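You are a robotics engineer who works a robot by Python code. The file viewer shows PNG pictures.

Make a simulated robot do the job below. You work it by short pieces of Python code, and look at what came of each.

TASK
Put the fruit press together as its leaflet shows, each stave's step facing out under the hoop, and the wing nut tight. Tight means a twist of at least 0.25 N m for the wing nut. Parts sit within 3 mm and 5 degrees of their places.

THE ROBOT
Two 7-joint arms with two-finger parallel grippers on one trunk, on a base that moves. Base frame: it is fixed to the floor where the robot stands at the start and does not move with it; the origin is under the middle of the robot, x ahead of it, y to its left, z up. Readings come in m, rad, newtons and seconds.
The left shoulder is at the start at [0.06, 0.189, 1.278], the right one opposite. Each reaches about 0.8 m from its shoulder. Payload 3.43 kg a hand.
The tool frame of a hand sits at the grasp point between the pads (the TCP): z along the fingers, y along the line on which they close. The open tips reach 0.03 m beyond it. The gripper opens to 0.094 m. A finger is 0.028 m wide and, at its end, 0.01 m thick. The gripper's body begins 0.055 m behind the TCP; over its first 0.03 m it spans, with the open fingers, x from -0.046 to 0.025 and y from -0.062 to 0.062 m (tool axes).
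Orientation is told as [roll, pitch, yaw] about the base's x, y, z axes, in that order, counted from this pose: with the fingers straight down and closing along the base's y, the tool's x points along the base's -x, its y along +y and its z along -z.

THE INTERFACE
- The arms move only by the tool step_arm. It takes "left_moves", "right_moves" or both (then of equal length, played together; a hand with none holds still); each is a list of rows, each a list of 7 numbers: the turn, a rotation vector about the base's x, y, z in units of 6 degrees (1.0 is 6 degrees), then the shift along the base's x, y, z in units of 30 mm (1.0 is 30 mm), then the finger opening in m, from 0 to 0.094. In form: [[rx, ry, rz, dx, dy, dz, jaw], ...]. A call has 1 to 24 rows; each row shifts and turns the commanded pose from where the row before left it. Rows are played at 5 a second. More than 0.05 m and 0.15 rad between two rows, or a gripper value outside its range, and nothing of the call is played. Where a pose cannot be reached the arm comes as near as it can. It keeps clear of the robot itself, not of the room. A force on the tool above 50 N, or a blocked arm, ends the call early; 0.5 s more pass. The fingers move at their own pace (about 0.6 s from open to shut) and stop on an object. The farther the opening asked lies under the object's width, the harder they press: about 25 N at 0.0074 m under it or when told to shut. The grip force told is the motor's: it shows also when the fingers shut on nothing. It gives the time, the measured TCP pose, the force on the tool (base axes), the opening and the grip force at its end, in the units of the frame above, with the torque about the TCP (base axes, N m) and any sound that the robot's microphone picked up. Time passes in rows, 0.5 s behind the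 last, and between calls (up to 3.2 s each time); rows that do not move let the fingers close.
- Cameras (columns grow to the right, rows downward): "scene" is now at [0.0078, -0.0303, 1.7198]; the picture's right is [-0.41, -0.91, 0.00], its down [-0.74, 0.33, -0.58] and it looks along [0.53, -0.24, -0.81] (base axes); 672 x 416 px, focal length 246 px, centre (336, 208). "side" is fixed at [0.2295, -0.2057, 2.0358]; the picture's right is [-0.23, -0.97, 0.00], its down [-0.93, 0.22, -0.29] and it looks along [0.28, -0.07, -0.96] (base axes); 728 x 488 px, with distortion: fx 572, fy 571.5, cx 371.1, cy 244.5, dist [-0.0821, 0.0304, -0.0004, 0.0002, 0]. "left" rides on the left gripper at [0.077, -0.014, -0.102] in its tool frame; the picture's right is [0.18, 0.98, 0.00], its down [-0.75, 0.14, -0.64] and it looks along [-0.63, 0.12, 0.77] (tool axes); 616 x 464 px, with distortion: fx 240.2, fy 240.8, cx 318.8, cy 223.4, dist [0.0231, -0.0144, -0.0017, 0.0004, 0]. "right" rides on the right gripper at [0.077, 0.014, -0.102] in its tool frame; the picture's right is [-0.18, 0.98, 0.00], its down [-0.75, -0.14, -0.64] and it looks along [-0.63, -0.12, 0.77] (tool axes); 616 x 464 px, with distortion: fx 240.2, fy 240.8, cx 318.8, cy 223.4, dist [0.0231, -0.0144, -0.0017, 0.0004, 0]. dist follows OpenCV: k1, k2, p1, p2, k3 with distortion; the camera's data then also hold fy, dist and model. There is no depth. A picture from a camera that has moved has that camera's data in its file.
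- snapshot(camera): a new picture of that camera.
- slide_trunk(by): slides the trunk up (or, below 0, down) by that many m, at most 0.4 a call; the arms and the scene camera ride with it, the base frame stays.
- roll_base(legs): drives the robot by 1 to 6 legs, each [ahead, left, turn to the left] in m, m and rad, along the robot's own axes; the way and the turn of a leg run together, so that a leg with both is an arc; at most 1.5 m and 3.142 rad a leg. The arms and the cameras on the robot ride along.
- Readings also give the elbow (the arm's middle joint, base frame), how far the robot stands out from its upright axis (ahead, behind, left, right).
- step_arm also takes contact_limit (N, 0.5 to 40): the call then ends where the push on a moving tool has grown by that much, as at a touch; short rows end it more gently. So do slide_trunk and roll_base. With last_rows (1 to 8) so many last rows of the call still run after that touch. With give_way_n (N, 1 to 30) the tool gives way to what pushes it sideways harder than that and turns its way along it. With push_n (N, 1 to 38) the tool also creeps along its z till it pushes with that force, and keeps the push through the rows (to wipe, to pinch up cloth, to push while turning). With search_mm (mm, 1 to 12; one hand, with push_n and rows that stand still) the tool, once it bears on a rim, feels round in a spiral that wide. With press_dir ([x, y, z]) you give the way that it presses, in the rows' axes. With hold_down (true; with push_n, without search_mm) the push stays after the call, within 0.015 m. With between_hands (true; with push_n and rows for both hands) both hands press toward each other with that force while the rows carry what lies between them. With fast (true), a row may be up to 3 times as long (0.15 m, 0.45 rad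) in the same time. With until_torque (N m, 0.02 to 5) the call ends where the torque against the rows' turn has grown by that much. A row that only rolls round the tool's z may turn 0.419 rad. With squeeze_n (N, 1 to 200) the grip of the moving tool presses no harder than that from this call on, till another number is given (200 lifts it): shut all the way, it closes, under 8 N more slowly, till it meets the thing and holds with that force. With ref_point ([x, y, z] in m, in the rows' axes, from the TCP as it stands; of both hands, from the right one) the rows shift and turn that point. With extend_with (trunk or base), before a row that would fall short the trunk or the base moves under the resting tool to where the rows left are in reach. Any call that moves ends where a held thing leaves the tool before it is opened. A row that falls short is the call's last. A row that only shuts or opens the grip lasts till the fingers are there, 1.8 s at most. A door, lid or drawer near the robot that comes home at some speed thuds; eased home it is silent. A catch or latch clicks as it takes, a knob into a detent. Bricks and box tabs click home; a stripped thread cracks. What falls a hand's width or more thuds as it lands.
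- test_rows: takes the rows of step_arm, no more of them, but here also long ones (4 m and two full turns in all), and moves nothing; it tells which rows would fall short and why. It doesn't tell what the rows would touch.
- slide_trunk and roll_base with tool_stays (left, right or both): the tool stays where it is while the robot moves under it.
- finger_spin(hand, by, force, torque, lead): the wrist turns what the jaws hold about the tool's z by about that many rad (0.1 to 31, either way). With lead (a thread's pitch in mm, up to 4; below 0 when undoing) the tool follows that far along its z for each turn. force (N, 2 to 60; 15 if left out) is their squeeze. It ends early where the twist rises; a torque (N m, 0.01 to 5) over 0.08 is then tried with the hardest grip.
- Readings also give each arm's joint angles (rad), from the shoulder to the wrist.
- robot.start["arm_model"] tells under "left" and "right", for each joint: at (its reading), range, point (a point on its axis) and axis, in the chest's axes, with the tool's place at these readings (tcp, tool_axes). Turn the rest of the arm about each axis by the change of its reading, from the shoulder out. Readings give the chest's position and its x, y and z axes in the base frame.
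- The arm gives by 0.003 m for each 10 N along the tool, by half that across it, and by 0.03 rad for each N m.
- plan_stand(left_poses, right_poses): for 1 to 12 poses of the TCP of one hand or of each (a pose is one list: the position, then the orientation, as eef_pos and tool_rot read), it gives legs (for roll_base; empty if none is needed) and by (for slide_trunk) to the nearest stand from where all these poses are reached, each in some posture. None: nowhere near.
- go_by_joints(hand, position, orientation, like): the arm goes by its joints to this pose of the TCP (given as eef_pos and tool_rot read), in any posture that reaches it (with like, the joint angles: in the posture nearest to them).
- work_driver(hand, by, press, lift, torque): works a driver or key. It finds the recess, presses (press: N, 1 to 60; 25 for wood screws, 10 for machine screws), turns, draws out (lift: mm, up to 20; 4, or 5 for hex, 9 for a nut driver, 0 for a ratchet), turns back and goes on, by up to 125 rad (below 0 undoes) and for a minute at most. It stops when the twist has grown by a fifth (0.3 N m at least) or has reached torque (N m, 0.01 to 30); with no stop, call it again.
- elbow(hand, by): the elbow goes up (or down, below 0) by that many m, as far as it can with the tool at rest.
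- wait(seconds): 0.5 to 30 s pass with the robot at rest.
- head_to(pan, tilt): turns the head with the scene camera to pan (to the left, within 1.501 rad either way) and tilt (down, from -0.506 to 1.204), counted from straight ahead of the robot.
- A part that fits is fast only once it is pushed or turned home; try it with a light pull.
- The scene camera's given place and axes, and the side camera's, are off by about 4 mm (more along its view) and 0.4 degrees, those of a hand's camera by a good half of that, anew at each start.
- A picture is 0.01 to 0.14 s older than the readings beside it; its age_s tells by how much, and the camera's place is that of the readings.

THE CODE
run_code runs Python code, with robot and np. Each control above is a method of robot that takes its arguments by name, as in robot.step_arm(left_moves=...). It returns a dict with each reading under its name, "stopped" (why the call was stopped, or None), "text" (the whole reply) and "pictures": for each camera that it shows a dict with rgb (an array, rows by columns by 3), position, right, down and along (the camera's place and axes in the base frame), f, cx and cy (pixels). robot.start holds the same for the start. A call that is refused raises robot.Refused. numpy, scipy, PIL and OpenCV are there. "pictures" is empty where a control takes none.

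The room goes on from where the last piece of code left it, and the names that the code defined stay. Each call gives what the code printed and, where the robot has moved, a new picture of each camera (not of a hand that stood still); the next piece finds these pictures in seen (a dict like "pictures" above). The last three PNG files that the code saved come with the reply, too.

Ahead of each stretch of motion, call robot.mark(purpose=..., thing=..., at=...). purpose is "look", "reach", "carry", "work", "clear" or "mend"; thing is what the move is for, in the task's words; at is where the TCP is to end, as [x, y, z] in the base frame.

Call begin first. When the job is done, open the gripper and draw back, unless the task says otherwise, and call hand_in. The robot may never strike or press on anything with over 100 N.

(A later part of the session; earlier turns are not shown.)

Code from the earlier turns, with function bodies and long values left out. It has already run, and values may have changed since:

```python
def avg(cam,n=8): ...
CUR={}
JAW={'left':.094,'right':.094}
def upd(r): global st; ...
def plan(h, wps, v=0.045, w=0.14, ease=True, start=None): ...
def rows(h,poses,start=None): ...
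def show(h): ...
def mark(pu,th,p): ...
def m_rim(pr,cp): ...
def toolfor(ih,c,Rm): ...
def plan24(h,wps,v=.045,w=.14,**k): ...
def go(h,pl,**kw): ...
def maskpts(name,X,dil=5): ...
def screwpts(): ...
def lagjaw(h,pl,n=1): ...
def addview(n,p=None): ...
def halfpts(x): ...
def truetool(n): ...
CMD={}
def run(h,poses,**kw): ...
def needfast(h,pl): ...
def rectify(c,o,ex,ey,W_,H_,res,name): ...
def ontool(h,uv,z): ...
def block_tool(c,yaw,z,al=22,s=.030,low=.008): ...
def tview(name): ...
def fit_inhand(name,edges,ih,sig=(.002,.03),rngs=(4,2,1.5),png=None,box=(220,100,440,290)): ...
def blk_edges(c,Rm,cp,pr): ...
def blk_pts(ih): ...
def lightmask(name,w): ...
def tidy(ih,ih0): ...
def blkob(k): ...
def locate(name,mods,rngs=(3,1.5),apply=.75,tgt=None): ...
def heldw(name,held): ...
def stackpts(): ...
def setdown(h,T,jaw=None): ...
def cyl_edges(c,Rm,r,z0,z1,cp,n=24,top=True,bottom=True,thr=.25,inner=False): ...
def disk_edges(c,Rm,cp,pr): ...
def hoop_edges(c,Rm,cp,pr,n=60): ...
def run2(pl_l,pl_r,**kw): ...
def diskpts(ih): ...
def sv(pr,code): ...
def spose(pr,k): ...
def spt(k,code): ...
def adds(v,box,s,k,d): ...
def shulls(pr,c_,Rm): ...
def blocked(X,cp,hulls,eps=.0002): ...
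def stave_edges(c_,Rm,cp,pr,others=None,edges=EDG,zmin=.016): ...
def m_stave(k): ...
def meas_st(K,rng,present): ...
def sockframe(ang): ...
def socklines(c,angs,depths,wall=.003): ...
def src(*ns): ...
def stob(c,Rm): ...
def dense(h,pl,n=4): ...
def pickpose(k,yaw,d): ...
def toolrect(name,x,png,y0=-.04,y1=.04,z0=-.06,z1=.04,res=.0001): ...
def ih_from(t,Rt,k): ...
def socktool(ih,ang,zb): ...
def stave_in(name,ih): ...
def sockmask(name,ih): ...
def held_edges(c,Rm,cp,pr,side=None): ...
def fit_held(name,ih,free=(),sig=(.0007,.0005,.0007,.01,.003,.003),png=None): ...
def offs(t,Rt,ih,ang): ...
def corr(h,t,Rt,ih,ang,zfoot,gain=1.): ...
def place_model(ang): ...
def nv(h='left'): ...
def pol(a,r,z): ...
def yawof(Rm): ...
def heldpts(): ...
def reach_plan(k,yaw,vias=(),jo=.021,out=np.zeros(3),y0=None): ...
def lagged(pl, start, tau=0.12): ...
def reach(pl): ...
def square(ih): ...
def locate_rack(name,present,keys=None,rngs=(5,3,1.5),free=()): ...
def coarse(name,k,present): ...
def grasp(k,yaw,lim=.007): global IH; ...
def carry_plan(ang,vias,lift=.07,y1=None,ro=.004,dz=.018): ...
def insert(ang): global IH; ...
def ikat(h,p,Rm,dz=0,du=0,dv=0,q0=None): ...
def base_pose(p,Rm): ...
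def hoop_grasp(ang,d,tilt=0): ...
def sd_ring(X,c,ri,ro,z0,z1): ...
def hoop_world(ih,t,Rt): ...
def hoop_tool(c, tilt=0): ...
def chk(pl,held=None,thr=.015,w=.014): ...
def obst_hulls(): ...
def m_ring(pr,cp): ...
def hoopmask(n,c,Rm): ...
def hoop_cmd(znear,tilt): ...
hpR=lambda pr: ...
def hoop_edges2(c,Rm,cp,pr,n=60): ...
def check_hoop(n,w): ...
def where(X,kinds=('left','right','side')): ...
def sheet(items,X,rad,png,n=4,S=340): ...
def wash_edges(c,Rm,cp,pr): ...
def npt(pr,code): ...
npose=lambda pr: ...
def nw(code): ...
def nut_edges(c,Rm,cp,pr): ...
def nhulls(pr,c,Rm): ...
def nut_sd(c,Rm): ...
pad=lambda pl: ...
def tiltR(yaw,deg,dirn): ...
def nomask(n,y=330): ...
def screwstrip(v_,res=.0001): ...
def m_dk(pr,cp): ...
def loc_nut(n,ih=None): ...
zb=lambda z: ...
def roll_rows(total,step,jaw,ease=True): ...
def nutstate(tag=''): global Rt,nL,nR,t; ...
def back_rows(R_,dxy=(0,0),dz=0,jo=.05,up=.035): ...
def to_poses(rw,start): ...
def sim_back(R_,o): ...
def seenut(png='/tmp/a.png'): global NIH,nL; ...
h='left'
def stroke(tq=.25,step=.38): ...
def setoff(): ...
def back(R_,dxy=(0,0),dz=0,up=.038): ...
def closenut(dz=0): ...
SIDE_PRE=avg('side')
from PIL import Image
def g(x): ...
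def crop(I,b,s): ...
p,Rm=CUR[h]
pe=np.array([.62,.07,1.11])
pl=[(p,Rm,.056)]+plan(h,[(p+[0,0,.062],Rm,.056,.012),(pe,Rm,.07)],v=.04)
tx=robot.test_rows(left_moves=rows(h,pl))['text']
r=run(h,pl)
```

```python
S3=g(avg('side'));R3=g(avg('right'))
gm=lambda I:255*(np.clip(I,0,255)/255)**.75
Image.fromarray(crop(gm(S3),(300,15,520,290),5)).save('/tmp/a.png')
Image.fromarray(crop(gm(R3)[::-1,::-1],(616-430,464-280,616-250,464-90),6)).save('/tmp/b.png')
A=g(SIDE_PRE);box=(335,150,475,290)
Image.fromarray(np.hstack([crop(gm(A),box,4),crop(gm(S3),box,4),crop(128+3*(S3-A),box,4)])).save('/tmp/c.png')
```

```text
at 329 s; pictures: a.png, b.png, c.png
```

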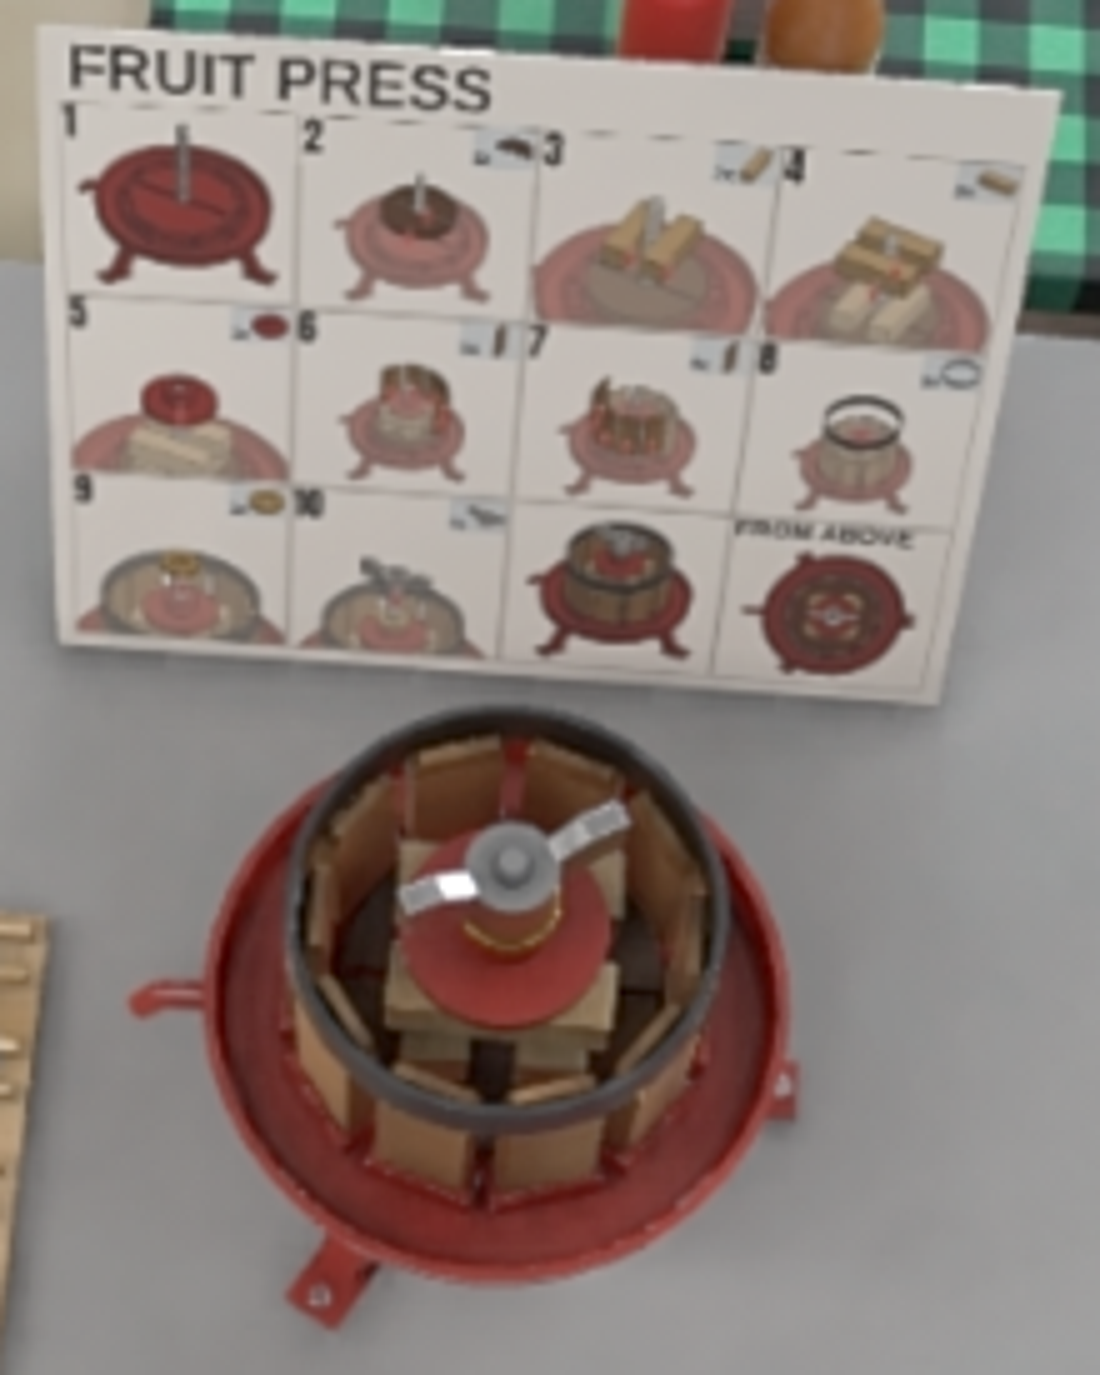

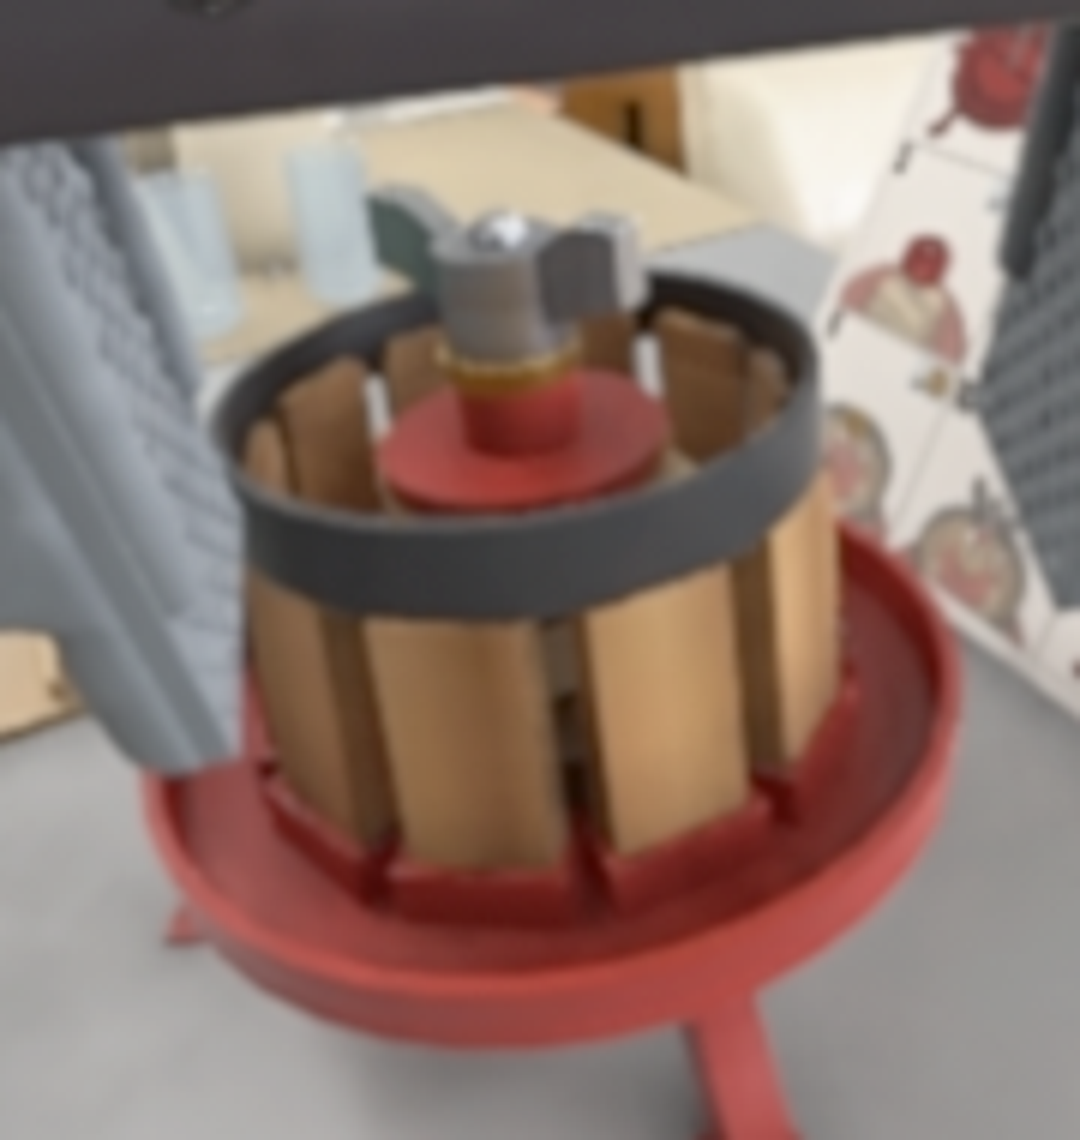

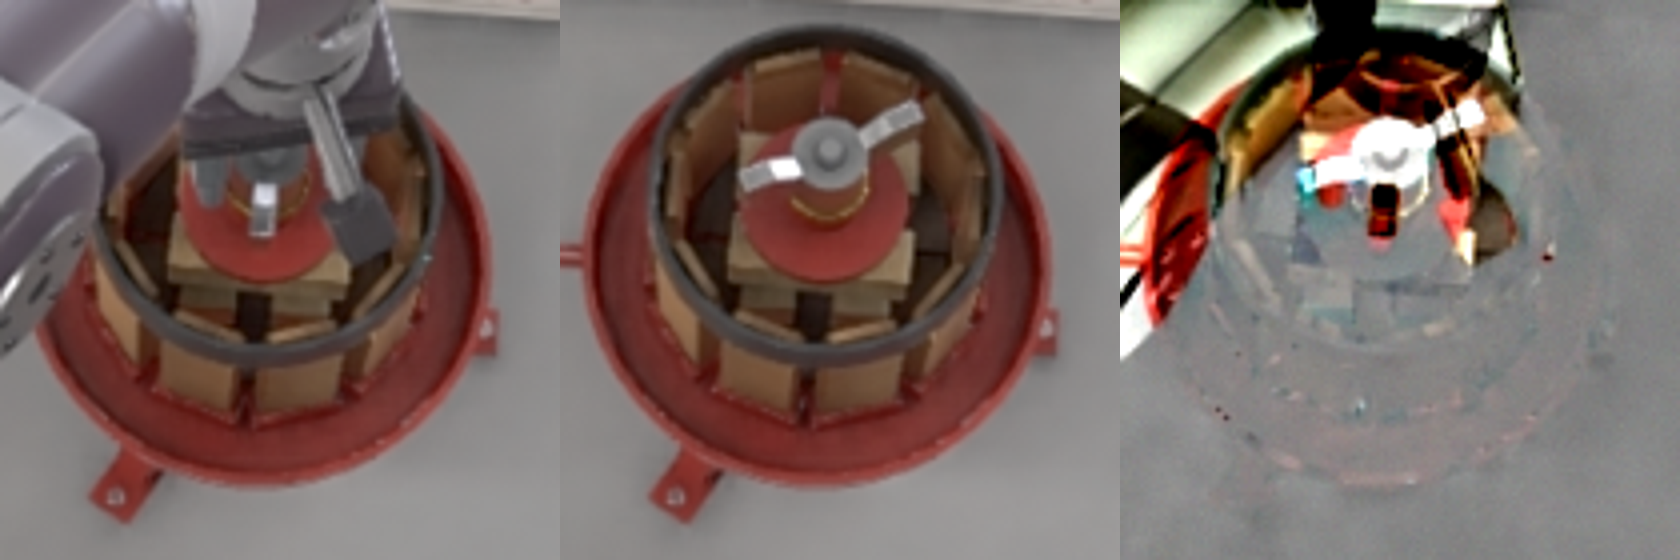

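Request:
hand_in()

```text
Handed in.
```

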